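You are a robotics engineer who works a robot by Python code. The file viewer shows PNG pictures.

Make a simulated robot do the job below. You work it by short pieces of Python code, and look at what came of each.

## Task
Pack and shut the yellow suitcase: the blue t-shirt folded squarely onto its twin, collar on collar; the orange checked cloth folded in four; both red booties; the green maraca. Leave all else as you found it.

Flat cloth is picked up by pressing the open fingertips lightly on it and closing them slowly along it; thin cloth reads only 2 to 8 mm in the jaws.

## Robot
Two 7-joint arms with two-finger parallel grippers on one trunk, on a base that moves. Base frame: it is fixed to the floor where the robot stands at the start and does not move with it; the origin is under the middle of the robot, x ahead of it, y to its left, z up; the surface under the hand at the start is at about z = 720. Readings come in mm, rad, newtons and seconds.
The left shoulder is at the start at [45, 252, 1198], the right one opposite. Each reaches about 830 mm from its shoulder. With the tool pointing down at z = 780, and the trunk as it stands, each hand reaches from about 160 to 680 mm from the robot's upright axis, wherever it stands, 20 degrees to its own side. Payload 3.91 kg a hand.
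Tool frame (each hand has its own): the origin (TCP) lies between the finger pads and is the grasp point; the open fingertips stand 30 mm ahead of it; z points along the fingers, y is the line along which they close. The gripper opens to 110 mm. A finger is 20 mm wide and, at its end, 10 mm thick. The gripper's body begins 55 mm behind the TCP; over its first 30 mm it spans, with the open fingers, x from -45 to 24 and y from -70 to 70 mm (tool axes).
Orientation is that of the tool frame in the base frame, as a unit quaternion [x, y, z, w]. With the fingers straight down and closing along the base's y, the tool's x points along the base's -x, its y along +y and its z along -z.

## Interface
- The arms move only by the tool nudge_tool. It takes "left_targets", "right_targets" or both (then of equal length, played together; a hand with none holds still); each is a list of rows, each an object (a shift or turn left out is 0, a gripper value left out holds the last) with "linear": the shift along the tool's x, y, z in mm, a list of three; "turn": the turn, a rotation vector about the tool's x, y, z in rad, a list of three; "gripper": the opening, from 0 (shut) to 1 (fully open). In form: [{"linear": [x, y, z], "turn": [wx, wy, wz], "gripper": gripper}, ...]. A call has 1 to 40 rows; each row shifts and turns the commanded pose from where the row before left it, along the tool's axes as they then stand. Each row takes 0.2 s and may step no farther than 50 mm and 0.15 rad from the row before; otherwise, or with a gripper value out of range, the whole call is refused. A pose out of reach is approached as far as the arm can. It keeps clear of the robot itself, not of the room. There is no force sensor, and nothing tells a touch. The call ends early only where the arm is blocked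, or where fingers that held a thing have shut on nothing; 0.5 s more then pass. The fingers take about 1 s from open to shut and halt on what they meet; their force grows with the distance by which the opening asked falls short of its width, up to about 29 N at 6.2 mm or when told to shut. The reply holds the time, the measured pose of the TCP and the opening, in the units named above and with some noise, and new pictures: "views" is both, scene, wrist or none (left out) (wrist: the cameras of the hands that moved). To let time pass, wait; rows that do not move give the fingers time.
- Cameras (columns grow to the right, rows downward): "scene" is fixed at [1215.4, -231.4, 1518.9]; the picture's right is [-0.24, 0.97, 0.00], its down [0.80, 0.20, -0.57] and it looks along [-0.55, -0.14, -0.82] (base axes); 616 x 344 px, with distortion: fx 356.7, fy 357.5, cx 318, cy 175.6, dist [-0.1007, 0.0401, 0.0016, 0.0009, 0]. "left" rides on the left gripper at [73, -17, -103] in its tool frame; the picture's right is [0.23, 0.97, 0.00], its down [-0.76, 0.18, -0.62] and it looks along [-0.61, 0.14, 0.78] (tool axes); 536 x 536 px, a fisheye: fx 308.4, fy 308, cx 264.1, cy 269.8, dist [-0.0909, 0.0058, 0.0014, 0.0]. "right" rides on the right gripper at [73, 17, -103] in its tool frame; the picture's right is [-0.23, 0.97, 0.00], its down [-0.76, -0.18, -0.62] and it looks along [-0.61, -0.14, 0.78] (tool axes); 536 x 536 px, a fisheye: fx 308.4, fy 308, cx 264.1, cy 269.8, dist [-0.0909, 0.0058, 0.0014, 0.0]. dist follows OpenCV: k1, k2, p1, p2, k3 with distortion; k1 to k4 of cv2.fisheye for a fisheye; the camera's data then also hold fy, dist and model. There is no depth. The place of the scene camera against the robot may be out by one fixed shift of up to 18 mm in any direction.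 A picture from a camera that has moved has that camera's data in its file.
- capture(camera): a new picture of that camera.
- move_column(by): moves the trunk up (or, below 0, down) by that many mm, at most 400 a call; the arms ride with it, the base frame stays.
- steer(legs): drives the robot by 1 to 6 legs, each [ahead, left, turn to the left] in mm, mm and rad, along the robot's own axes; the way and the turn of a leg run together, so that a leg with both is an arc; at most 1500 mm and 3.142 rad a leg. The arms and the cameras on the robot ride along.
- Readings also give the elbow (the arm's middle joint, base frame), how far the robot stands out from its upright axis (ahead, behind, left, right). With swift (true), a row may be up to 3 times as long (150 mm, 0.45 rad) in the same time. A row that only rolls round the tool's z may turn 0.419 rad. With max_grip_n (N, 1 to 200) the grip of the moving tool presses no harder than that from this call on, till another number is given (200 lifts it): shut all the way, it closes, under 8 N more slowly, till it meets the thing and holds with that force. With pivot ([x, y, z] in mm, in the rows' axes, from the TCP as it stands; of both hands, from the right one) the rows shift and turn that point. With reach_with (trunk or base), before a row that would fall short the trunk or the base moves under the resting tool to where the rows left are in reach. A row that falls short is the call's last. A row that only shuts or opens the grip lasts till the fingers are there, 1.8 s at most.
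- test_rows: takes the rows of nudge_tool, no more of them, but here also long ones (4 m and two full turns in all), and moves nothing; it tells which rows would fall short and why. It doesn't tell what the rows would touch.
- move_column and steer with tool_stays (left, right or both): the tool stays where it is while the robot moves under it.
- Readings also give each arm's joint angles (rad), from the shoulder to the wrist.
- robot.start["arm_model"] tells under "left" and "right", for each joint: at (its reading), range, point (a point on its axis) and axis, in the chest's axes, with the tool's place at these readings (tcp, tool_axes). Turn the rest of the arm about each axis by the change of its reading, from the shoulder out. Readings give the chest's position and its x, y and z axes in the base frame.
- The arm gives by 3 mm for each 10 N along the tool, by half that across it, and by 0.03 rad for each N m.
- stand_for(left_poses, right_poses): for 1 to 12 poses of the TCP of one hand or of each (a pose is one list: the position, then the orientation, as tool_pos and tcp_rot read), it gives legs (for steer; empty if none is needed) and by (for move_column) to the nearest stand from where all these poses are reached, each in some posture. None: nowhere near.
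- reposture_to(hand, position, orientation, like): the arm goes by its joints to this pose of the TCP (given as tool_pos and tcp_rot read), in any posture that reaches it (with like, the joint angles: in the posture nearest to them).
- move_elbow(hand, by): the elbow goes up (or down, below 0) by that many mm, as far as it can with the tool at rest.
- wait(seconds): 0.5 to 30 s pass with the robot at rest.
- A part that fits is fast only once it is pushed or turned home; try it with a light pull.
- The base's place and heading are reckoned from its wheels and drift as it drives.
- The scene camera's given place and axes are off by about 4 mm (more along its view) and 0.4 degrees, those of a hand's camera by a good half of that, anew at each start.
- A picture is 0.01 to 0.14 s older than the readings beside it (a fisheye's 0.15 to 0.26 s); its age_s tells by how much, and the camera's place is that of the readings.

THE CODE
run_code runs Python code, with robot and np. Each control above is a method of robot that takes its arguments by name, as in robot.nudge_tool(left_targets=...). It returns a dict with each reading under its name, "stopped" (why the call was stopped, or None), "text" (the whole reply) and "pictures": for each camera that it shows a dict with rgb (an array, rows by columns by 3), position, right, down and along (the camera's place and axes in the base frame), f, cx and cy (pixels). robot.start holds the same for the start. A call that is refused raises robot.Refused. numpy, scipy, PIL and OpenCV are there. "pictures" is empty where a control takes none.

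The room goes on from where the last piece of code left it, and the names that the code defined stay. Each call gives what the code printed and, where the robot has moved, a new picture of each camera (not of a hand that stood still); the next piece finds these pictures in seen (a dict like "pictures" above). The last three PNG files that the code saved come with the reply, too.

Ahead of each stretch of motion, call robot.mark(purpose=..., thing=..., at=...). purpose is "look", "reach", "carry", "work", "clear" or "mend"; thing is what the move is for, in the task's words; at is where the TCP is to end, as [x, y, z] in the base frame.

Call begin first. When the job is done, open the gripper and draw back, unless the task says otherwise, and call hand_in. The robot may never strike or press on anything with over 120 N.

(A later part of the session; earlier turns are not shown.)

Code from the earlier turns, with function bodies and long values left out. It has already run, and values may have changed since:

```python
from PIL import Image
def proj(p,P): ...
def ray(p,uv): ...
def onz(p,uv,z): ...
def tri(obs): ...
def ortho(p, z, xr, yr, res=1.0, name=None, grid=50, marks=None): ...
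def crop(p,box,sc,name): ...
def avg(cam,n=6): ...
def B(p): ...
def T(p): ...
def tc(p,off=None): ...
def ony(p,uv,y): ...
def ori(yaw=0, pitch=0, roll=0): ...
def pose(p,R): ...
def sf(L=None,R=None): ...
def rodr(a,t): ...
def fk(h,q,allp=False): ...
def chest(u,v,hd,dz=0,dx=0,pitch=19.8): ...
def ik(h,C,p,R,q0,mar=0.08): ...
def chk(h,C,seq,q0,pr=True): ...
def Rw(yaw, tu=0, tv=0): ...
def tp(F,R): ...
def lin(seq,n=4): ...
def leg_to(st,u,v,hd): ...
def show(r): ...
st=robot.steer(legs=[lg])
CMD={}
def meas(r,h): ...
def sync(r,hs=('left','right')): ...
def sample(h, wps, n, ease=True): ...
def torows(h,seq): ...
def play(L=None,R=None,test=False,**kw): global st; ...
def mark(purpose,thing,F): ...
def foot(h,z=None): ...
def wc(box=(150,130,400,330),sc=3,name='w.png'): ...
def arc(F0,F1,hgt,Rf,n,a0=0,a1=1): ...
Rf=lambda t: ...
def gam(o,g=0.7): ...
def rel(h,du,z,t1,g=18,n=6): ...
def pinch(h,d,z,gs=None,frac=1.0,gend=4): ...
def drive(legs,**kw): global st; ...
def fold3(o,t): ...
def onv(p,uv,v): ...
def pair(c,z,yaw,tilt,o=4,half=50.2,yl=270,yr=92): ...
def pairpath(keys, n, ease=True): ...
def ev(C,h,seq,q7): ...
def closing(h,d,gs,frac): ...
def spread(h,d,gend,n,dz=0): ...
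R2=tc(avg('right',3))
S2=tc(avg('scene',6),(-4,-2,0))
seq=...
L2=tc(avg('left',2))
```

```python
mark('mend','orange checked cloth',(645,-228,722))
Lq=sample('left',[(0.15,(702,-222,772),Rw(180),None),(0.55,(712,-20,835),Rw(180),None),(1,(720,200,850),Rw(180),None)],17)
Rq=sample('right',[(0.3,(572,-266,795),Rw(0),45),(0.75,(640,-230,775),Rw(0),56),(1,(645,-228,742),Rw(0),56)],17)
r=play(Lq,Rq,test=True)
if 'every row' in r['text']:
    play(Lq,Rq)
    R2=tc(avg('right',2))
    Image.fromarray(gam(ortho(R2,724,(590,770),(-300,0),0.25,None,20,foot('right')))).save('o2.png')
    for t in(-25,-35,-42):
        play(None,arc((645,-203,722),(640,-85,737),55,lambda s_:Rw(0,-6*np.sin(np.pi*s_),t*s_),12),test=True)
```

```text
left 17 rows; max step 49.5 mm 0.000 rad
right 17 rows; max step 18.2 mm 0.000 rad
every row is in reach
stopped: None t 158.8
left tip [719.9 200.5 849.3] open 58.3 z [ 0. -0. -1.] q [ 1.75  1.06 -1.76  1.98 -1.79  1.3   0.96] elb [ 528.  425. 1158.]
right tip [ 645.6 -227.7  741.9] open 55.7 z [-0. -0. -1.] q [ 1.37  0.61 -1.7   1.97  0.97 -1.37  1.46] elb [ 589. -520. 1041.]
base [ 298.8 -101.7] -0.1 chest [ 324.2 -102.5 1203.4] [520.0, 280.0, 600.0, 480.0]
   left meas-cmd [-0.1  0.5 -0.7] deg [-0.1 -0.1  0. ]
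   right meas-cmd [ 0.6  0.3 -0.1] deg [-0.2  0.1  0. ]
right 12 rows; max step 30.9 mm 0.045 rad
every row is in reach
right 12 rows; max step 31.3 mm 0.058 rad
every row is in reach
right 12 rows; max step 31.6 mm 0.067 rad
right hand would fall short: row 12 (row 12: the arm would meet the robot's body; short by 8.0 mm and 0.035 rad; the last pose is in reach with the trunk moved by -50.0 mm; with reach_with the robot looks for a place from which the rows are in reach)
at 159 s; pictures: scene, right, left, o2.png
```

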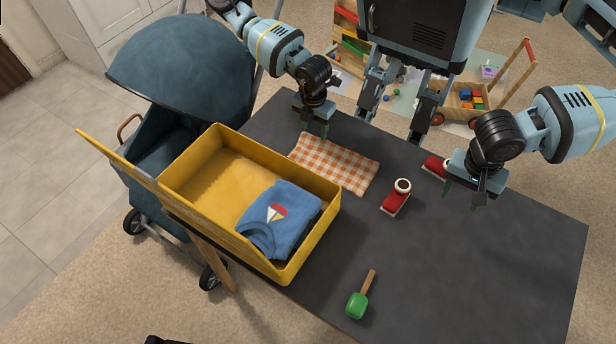

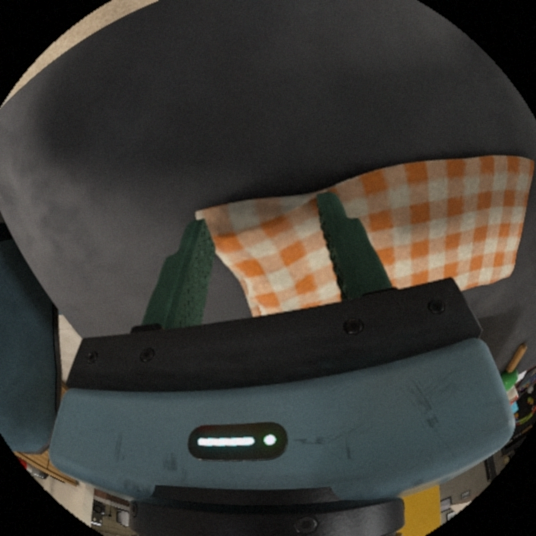

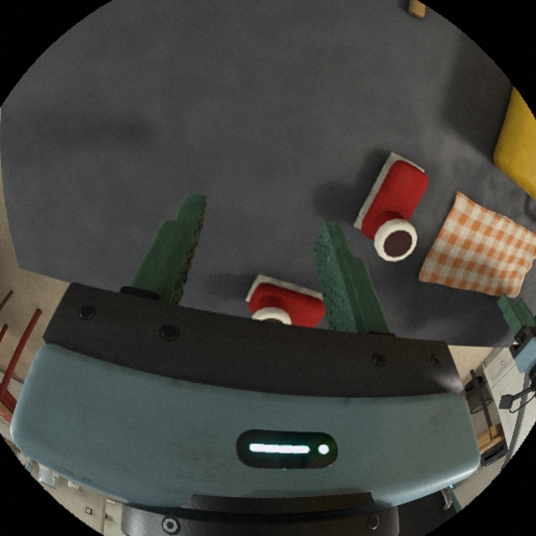

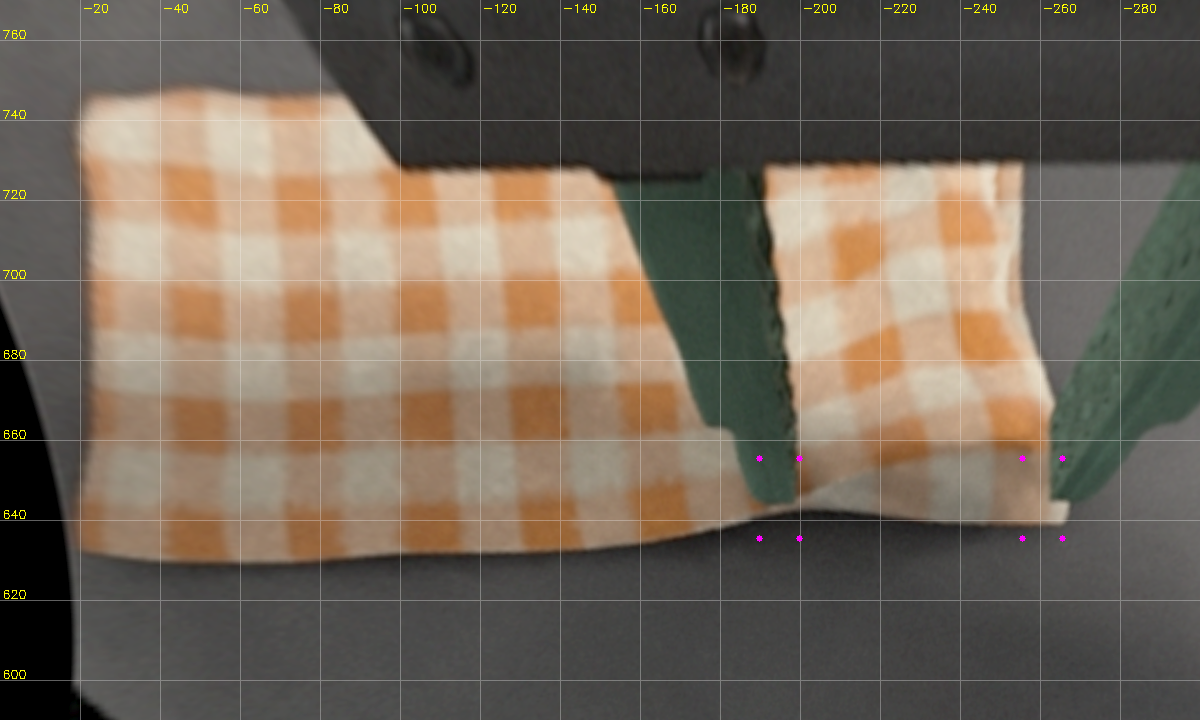

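```python
play(None,sample('right',[(1,(648,-226.5,719.6),Rw(0),None)],4))
F,R,g=CMD['right']; gs=[52,48,44,40,36,32,28,24,20]; seq=[]; prev=None
for gi in gs+[gs[-1]]:
    seq.append((F+np.array([0,1,0])*0.75*(g-gi)/2,R,prev)); prev=gi
play(None,seq)
crop(robot.capture(camera='right')['pictures']['right'],(150,120,400,330),4,'c.png')
S2=tc(avg('scene',6),(-4,-2,0))
Image.fromarray(gam(S2['rgb'])).crop((270,110,390,210)).resize((960,800),Image.BICUBIC).save('c2.png')
```

```text
stopped: None t 159.9
left tip [719.3 200.1 848.7] open 58.3 z [ 0.  0. -1.] q [ 1.74  1.05 -1.76  1.98 -1.79  1.29  0.96] elb [ 528.  424. 1158.]
right tip [ 648.9 -225.5  722.5] open 55.7 z [ 0. -0. -1.] q [ 1.35  0.58 -1.72  1.91  0.95 -1.32  1.45] elb [ 589. -513. 1036.]
base [ 298.8 -101.7] -0.1 chest [ 323.2 -102.4 1204.2] [520.0, 280.0, 600.0, 480.0]
   right meas-cmd [0.9 1.  2.9] deg [-0.2 -0.   0. ]
stopped: None t 162.0
left tip [719.5 200.2 849.1] open 58.3 z [ 0.  0. -1.] q [ 1.74  1.05 -1.76  1.98 -1.79  1.29  0.96] elb [ 528.  424. 1159.]
right tip [ 649.3 -212.8  722.3] open 19.1 z [ 0.01 -0.   -1.  ] q [ 1.35  0.55 -1.72  1.9   0.94 -1.34  1.47] elb [ 593. -503. 1031.]
base [ 298.8 -101.7] -0.1 chest [ 323.4 -102.5 1204.1] [520.0, 280.0, 600.0, 460.0]
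   right meas-cmd [1.3 0.2 2.7] deg [-0.2 -0.4  0.2]
at 162 s; pictures: scene, right, c.png, c2.png
```

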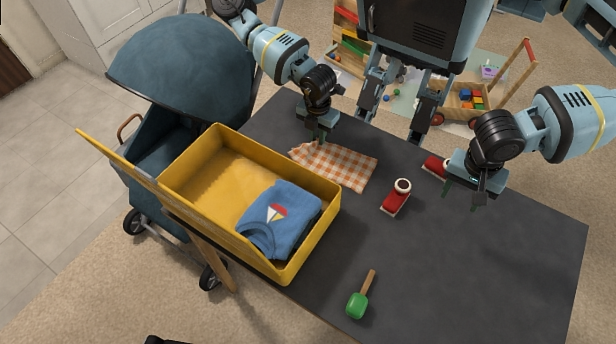

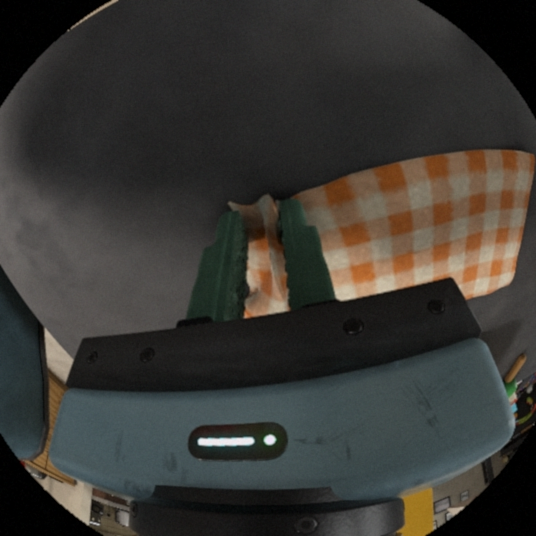

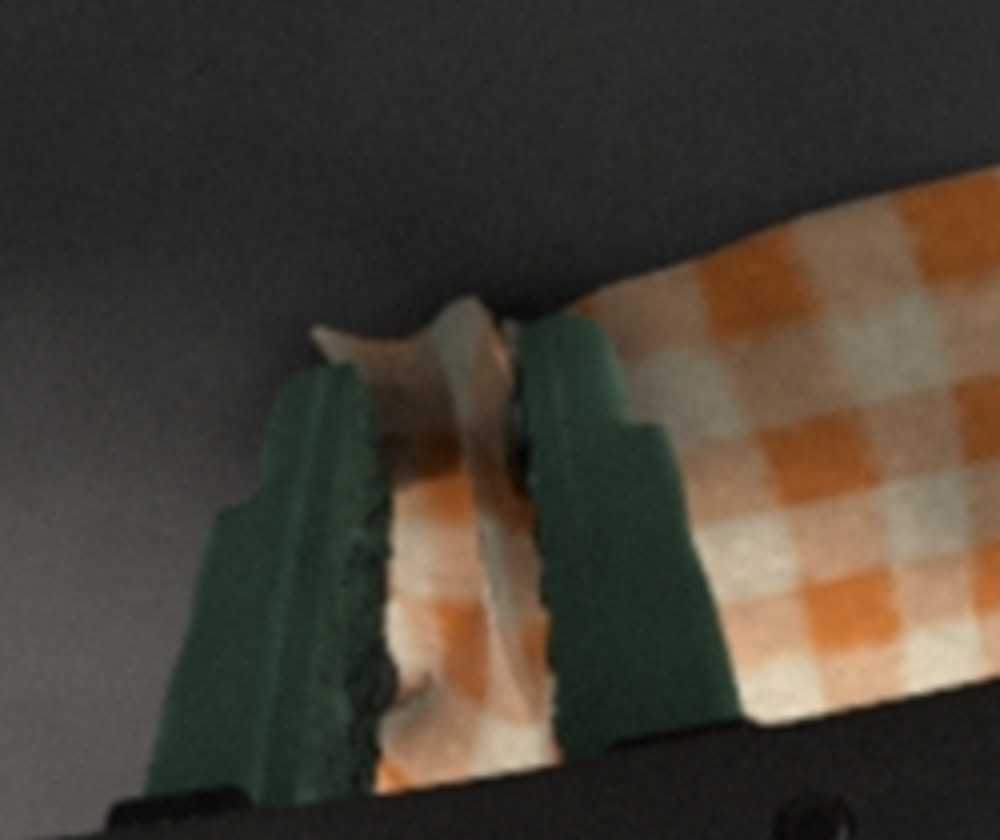

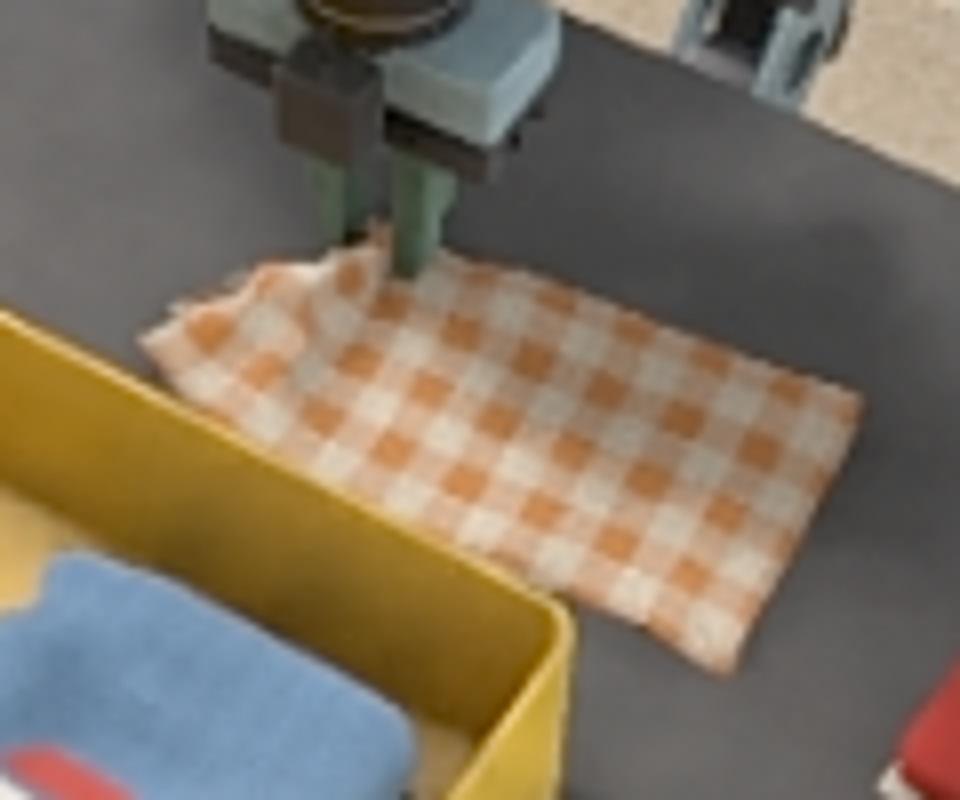

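```python
mark('work','orange checked cloth',(640,-90,737))
F,R,g=CMD['right']; seq=[]; prev=None
for gi in [16.5,13,0,0,0]:
    seq.append((F+np.array([0,1,0])*0.7*(g-max(gi,5))/2,R,prev)); prev=gi
play(None,seq)
play(None,sample('right',[(0.4,(647,-200,752),Rw(0,8,-3),None),(1,(645,-172,782),Rw(0,15,-10),None)],7))
crop(robot.capture(camera='right')['pictures']['right'],(130,100,536,330),3,'c.png')
S2=tc(avg('scene',6),(-4,-2,0))
Image.fromarray(gam(S2['rgb'])).crop((270,110,390,210)).resize((960,800),Image.BICUBIC).save('c2.png')
crop(avg('left',3),(400,150,536,360),5,'c3.png')
```

```text
stopped: None t 167.9
left tip [719.5 200.1 849.4] open 58.3 z [ 0.  0. -1.] q [ 1.74  1.05 -1.76  1.98 -1.79  1.29  0.96] elb [ 528.  424. 1159.]
right tip [ 649.4 -207.8  722.8] open 7.5 z [ 0.   -0.01 -1.  ] q [ 1.35  0.53 -1.72  1.89  0.95 -1.34  1.46] elb [ 594. -497. 1030.]
base [ 298.8 -101.7] -0.1 chest [ 323.3 -102.6 1204.1] [520.0, 280.0, 600.0, 460.0]
   right meas-cmd [ 1.4 -0.   3.2] deg [-0.3 -0.1  0.2]
stopped: None t 169.8
left tip [720.  200.1 849.6] open 58.3 z [ 0.  0. -1.] q [ 1.74  1.05 -1.76  1.98 -1.79  1.29  0.96] elb [ 528.  424. 1159.]
right tip [ 645.9 -171.4  782. ] open 3.5 z [ 0.26 -0.18 -0.95] q [ 1.41  0.34 -1.76  2.02  0.76 -1.71  1.78] elb [ 623. -436. 1035.]
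base [ 298.8 -101.7] -0.1 chest [ 323.6 -102.6 1204.4] [530.0, 280.0, 600.0, 400.0]
   right meas-cmd [ 0.9  0.6 -0. ] deg [-0.1 -0.2 -0.2]
at 170 s; pictures: scene, right, c.png, c2.png, c3.png
```

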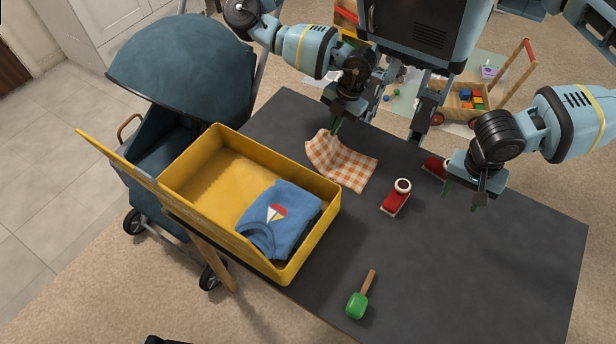

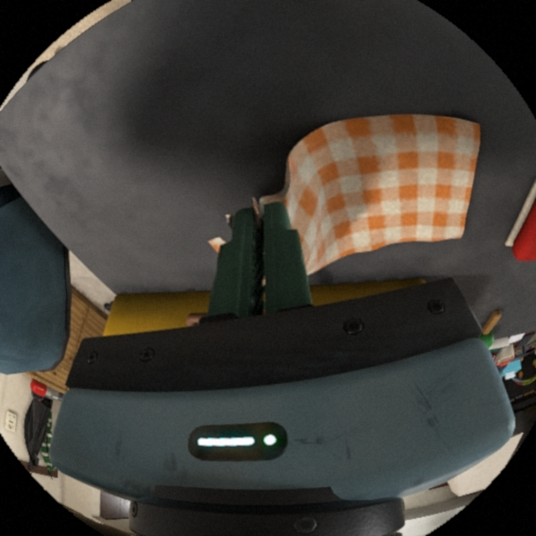

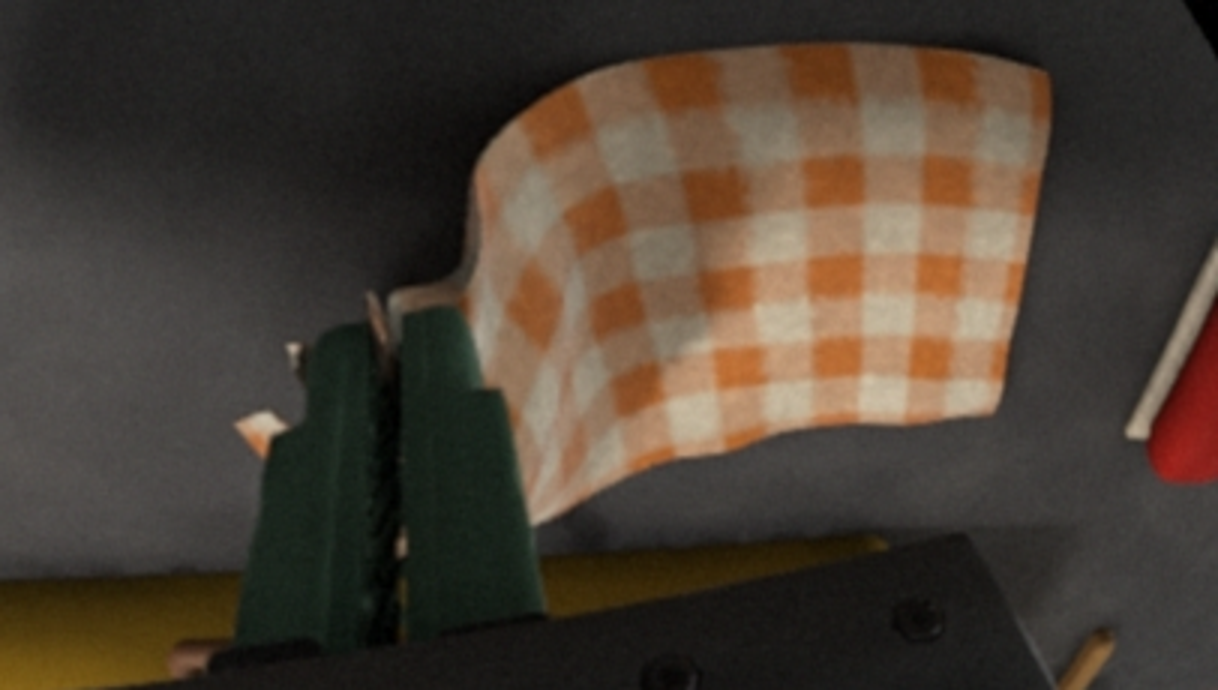

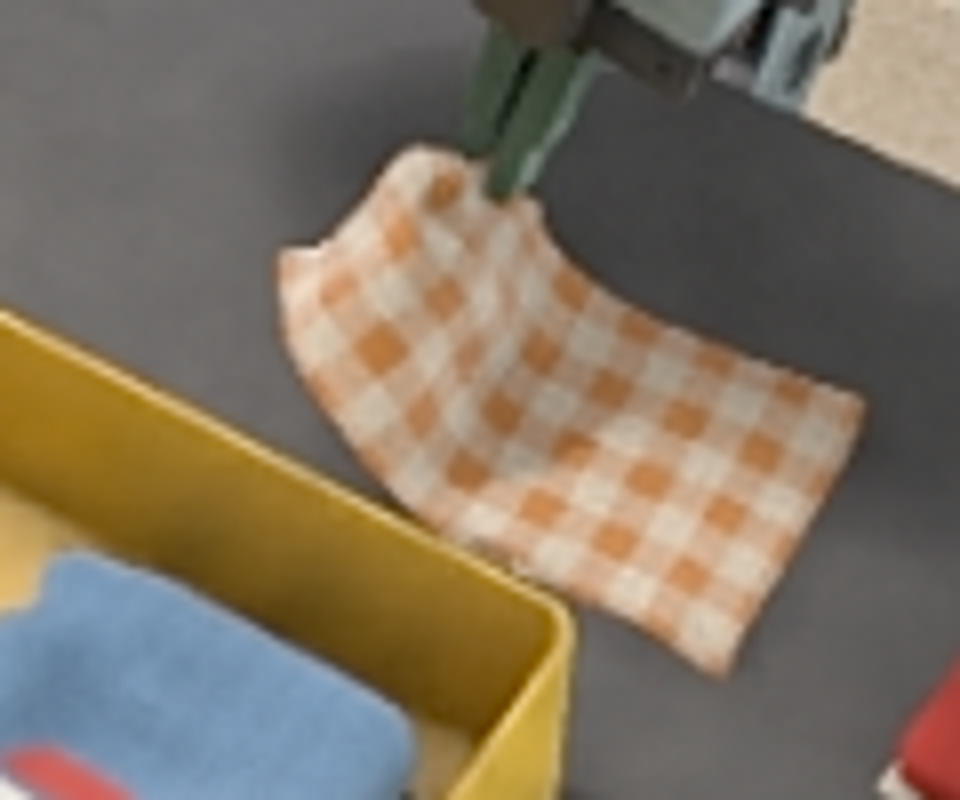

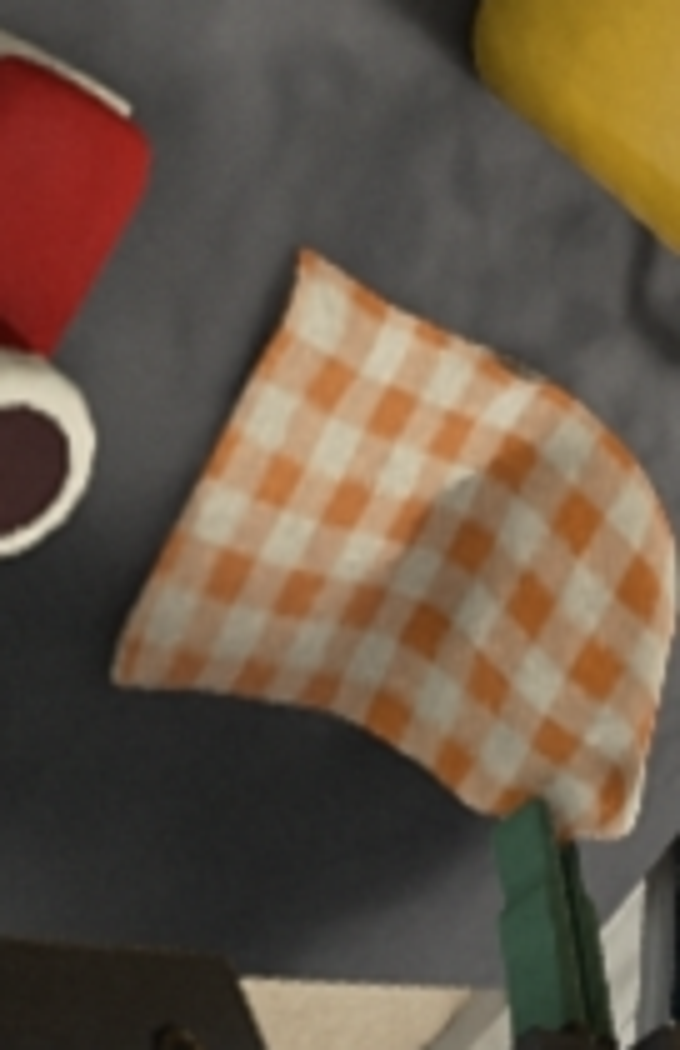

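```python
print(CMD['right'][0],CMD['right'][2],CMD['left'][0],CMD['left'][2])
ps=tc(avg('scene',4),(-4,-2,0))
ortho(ps,722,(520,860),(-340,60),0.5,'o1.png',50,[])
```

```text
[ 645. -172.  782.] 0 [720. 200. 850.] 58
at 170 s; pictures: o1.png
```

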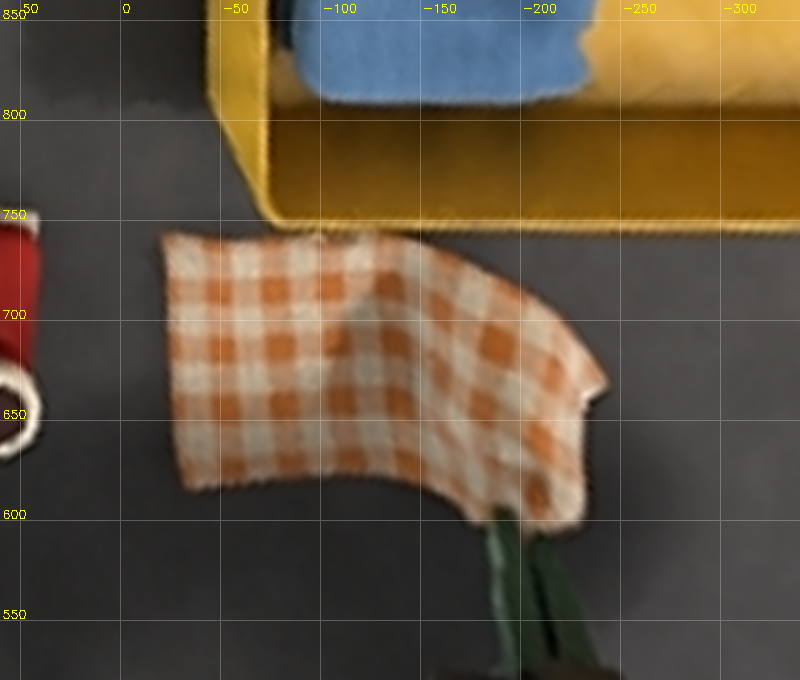

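```python
a=avg('scene',4); crop(a,(0,0,616,344),2,'s.png')
pr=robot.capture(camera='right')['pictures']['right']; pl=robot.capture(camera='left')['pictures']['left']
Image.fromarray(gam(np.hstack([pl['rgb'],pr['rgb']]))).resize((1608,804),Image.BICUBIC).save('w.png')
crop(gam(a['rgb']),(240,60,420,200),6,'s2.png')
print(st.keys())
```

```text
dict_keys(['stopped', 'text', 'time_s', 'left_tool_pos', 'left_tcp_rot', 'left_opening', 'left_joint angles', 'left_elbow', 'right_tool_pos', 'right_tcp_rot', 'right_opening', 'right_joint angles', 'right_elbow', "right joints allow a turn about the tool's z of", 'trunk travel left (down, up)', 'robot x, y, heading', 'stands out', 'chest position', 'chest axes', 'pictures'])
at 170 s; pictures: s.png, w.png, s2.png
```

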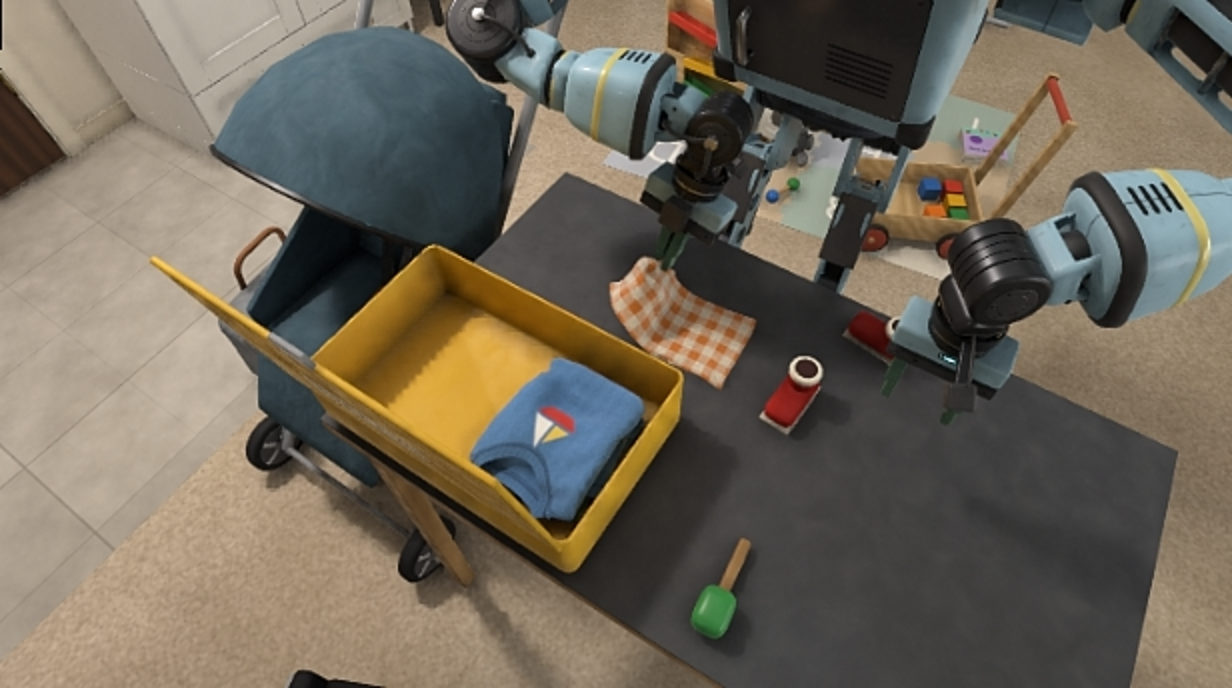

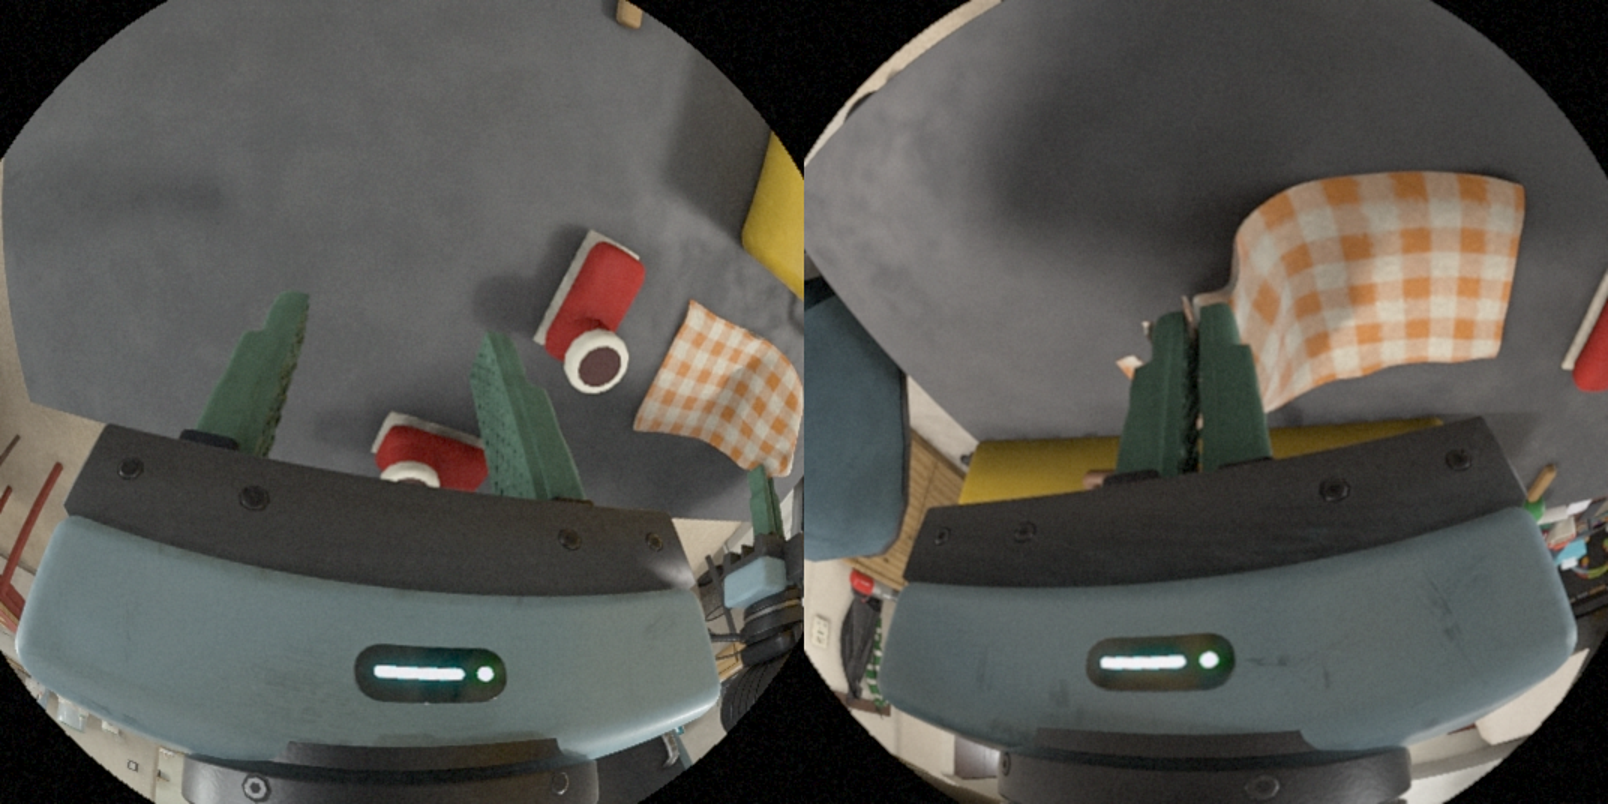

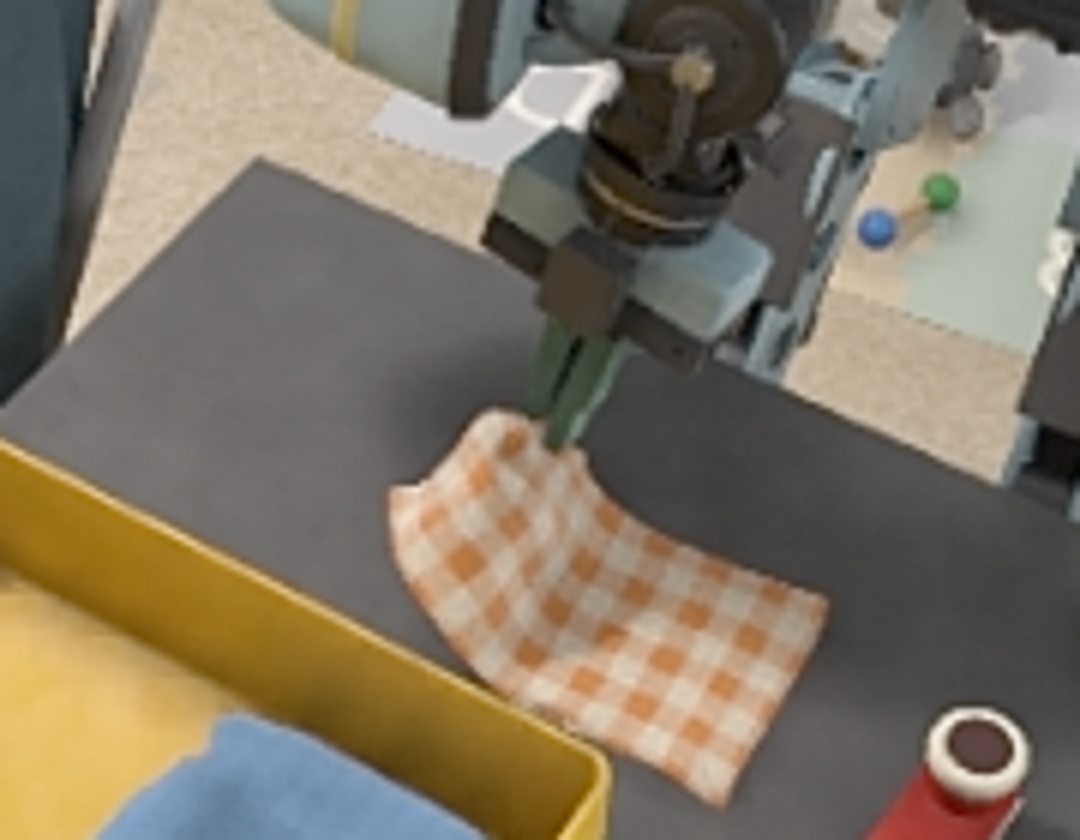

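```python
sq=sample('right',[(0.4,(647,-142,786),Rw(8,15,-20),None),(1,(646,-104,770),Rw(14,12,-32),None)],7)
r=play(None,sq,test=True)
if 'every row' in r['text']:
    mark('work','orange checked cloth',sq[-1][0]); play(None,sq)
    a=avg('scene',4); ps=tc(a,(-4,-2,0))
    ortho(ps,724,(560,800),(-260,40),0.4,'o1.png',50,[])
    wc((120,80,520,380),2)
```

```text
right 7 rows; max step 14.4 mm 0.094 rad
every row is in reach
stopped: None t 171.6
left tip [720.  200.1 849.6] open 58.3 z [ 0.  0. -1.] q [ 1.74  1.05 -1.76  1.98 -1.79  1.29  0.96] elb [ 528.  424. 1159.]
right tip [ 646.1 -103.7  770.1] open 3.5 z [ 0.18 -0.53 -0.83] q [ 1.54 -0.16 -1.97  1.48  1.14 -1.81  1.6 ] elb [ 639. -273. 1066.]
base [ 298.8 -101.7] -0.1 chest [ 323.7 -102.4 1204.3] [530.0, 280.0, 600.0, 320.0]
   right meas-cmd [0.1 0.3 0.1] deg [ 0.2 -0.2  0.1]
at 172 s; pictures: scene, right, o1.png, w.png
```

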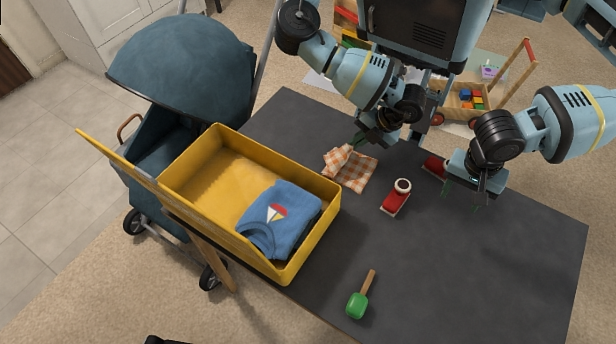

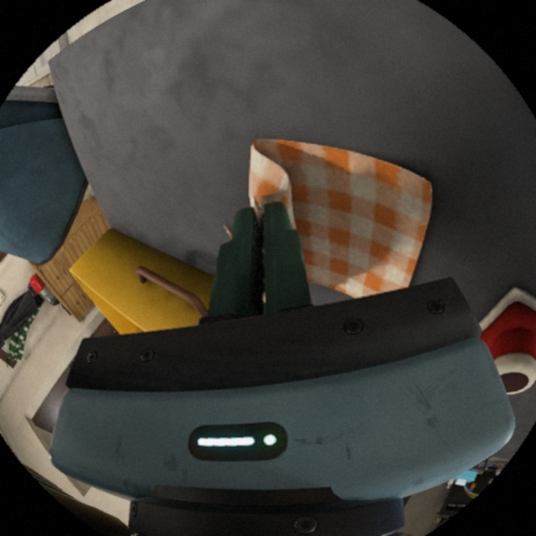

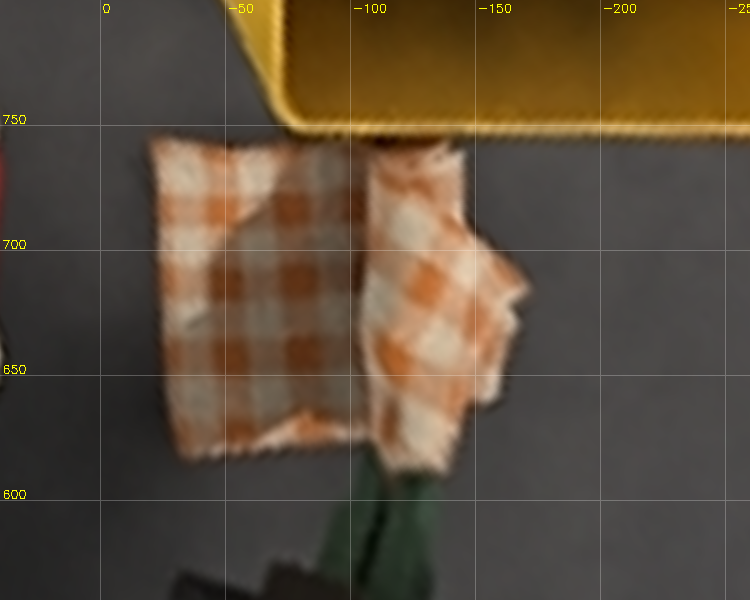

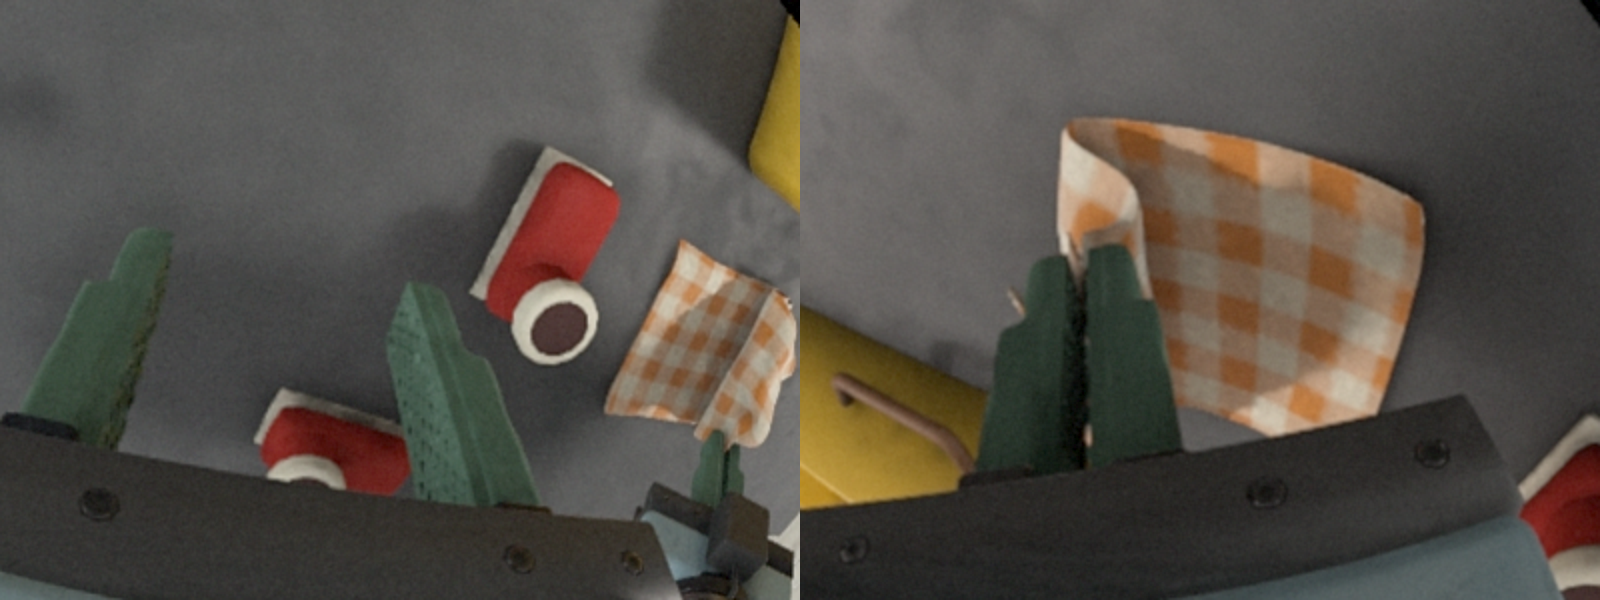

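```python
pr=tc(avg('right',3),(0,0,0)); pl=tc(avg('left',3),(0,0,0))
o1=ortho(pr,724,(580,780),(-220,20),0.4,None,20,foot('right'))
o2=ortho(pl,724,(580,780),(-220,20),0.4,None,20,[])
o3=ortho(ps,724,(580,780),(-220,20),0.4,None,20,[])
Image.fromarray(gam(np.hstack([o1,o2,o3]))).save('o1.png')
crop(gam(a['rgb']),(305,125,395,205),10,'s2.png')
```

```text
at 172 s; pictures: o1.png, s2.png
```

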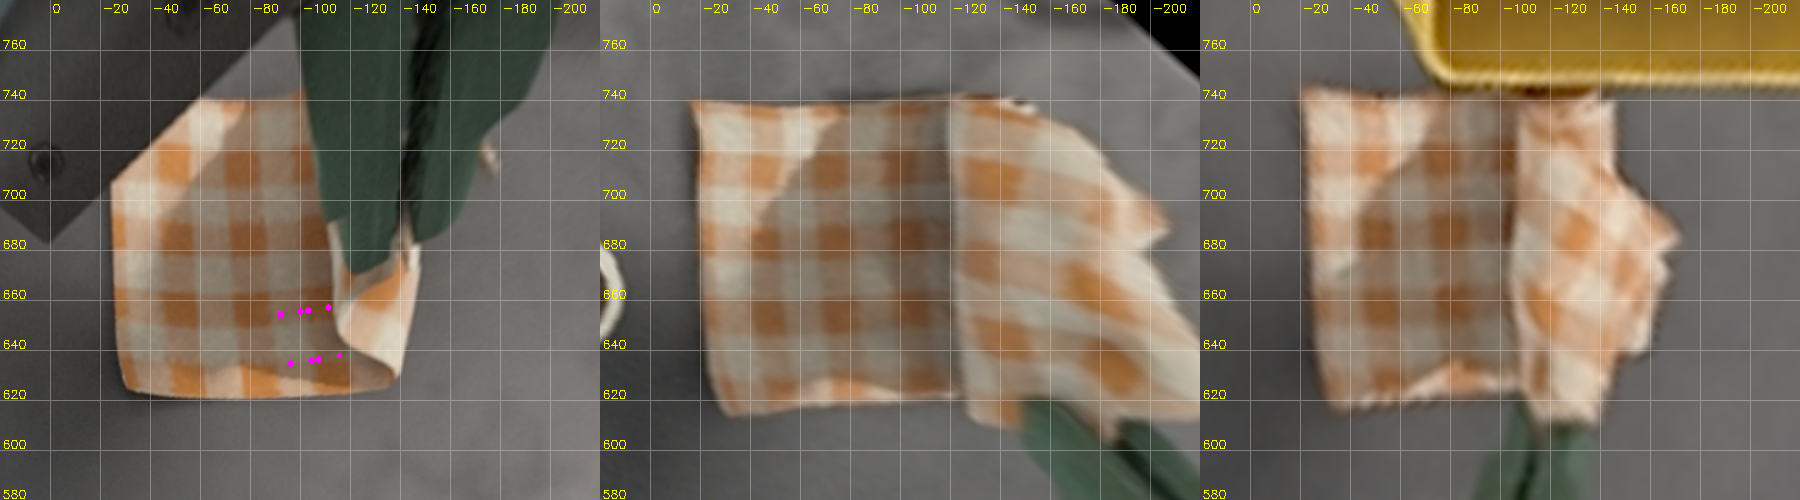

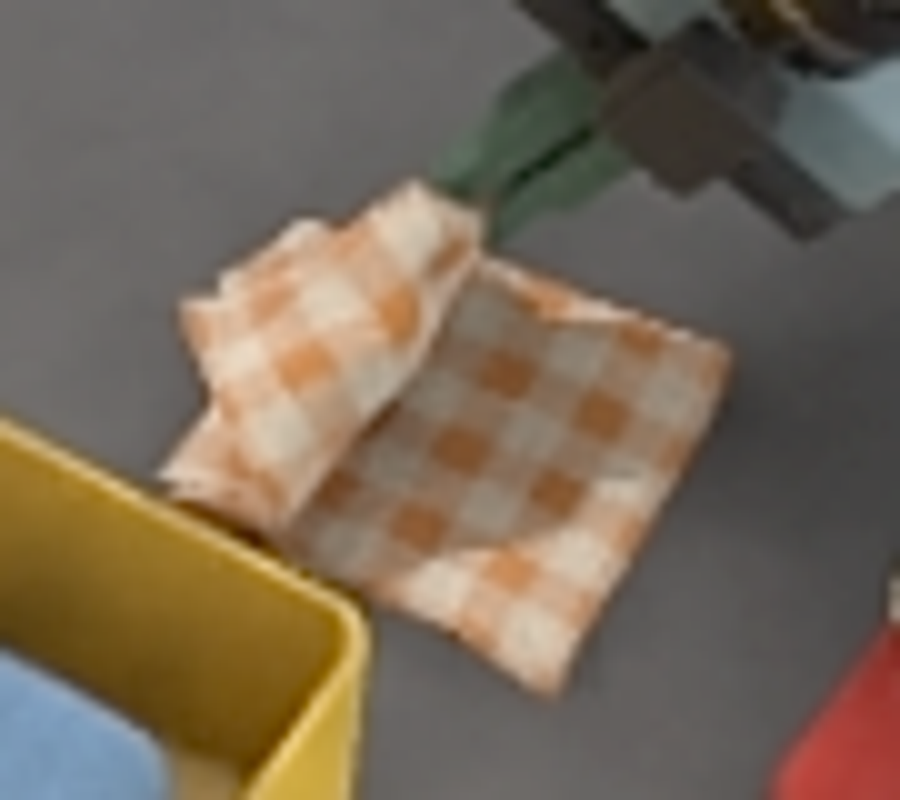

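```python
s1=sample('right',[(1,(642,-98,741),Rw(7,10,-34),None)],4)
F,R,_=s1[-1]
s2=[(F,R,20),(F+[0,1,0],R,None),(F+[0,3,0],R,None)]
save=CMD['right']; CMD['right']=[s2[-1][0],R,20]
s3=sample('right',[(0.55,(640,-66,738),Rw(6,10,-26),None),(1,(636,-45,762),Rw(6,10,-15),None)],7)
CMD['right']=save
sq=s1+s2+s3
r=play(None,sq,test=True)
if 'every row' in r['text']:
    mark('work','orange checked cloth',sq[-1][0]); play(None,sq)
    a=avg('scene',4); ps=tc(a,(-4,-2,0))
    pr=tc(avg('right',3),(0,0,0)); pl=tc(avg('left',3),(0,0,0))
    Image.fromarray(gam(np.hstack([ortho(p,726,(580,780),(-220,20),0.4,None,20,[]) for p in (pr,pl,ps)]))).save('o1.png')
    crop(gam(a['rgb']),(305,125,395,205),10,'s2.png')
```

```text
right 14 rows; max step 11.4 mm 0.073 rad
every row is in reach
stopped: None t 180.3
left tip [719.9 200.  849.4] open 58.3 z [ 0.  0. -1.] q [ 1.74  1.05 -1.76  1.98 -1.79  1.29  0.96] elb [ 528.  424. 1159.]
right tip [636.9 -45.3 761.9] open 20.6 z [ 0.17 -0.26 -0.95] q [ 1.5  -0.13 -1.88  1.54  1.04 -1.62  1.72] elb [ 637. -282. 1057.]
base [ 298.8 -101.7] -0.1 chest [ 323.6 -102.7 1204.3] [530.0, 280.0, 600.0, 310.0]
   right meas-cmd [ 0.9 -0.3 -0.1] deg [-0.  -0.2  0.1]
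at 180 s; pictures: scene, right, o1.png, s2.png
```

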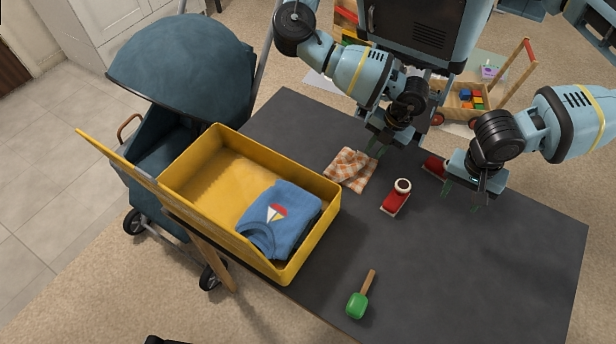

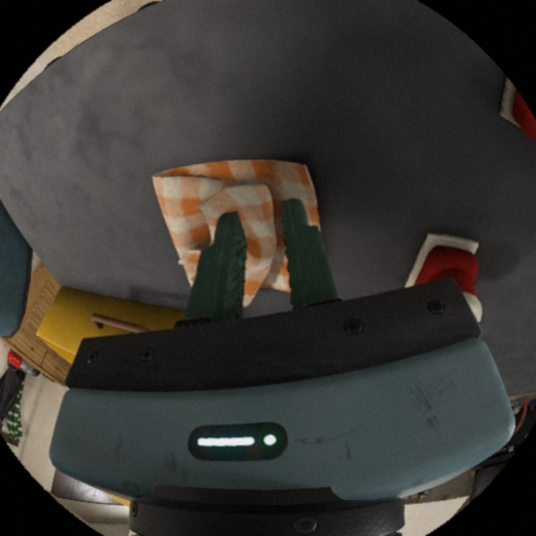

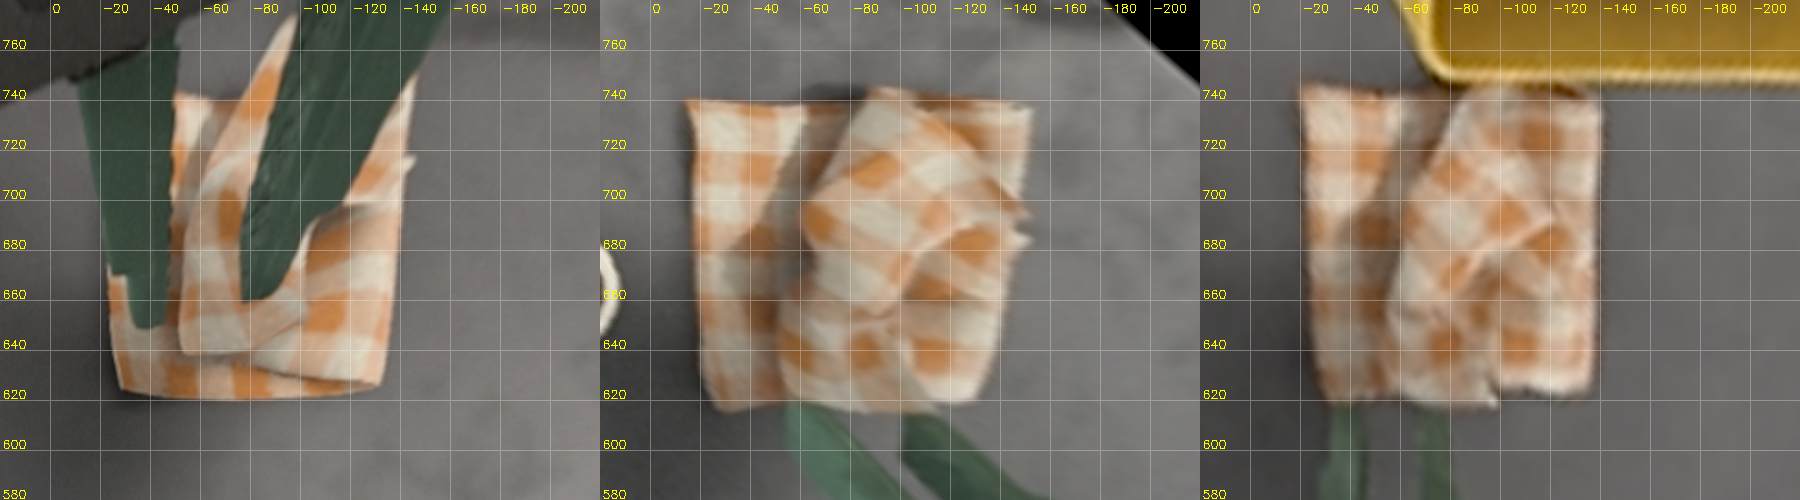

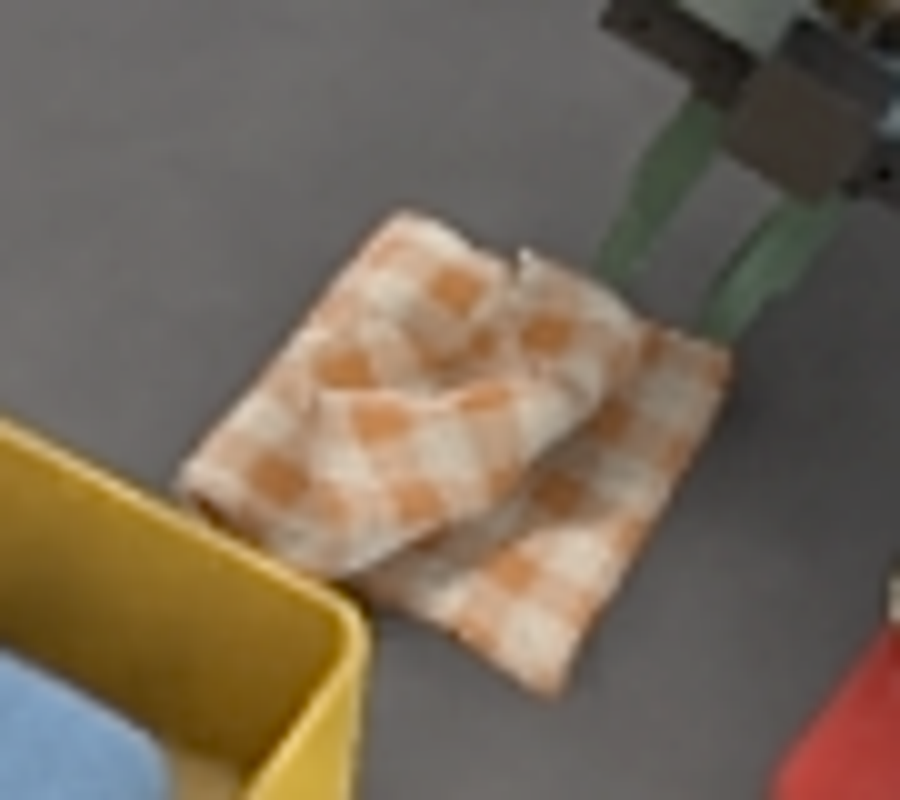

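```python
def tro(obs,z=726):
    return tri([(p,proj(p,np.array([[u,v,z]],float))[0]) for p,(u,v) in obs])
print('far A',tro([(pl,(692,-152)),(ps,(691,-122))]))
print('far B',tro([(pl,(683,-153)),(pr,(715,-146))]))
print('far A2',tro([(pl,(692,-152)),(pr,(715,-146)),(ps,(691,-122))]))
print('near',tro([(pl,(613,-116)),(pr,(655,-103)),(ps,(618,-98))]))
print('mid edge',tro([(pl,(678,-105)),(pr,(690,-103)),(ps,(678,-92))]))
print('far bend',tro([(pl,(745,-89)),(ps,(748,-85))]))
crop(gam(pr['rgb']),(135,140,335,320),5,'w.png')
crop(gam(pl['rgb']),(410,180,536,320),7,'w2.png')
```

```text
far A (array([ 704.1, -114.8,  750. ]), [array([ 0. , -1.9]), array([ 0.2, -0.9])])
far B (array([ 691.3, -126.1,  745.4]), [array([0.4, 0.2]), array([ 0.6, -0.5])])
far A2 (array([ 697.7, -124.4,  741.8]), [array([-1.8, -0.4]), array([7.2, 1.7]), array([-1.8, -2.2])])
near (array([633.9, -87.2, 750.1]), [array([ 2.6, -1.9]), array([-2.4, -3.2]), array([ 1.5, -0.1])])
mid edge (array([681.7, -93.6, 734.1]), [array([-0.5, -0.2]), array([4.8, 0.1]), array([-1. , -1.1])])
far bend (array([746.9, -85.6, 727.4]), [array([-0.2, -1.5]), array([ 0.1, -0.7])])
at 180 s; pictures: w.png, w2.png
```

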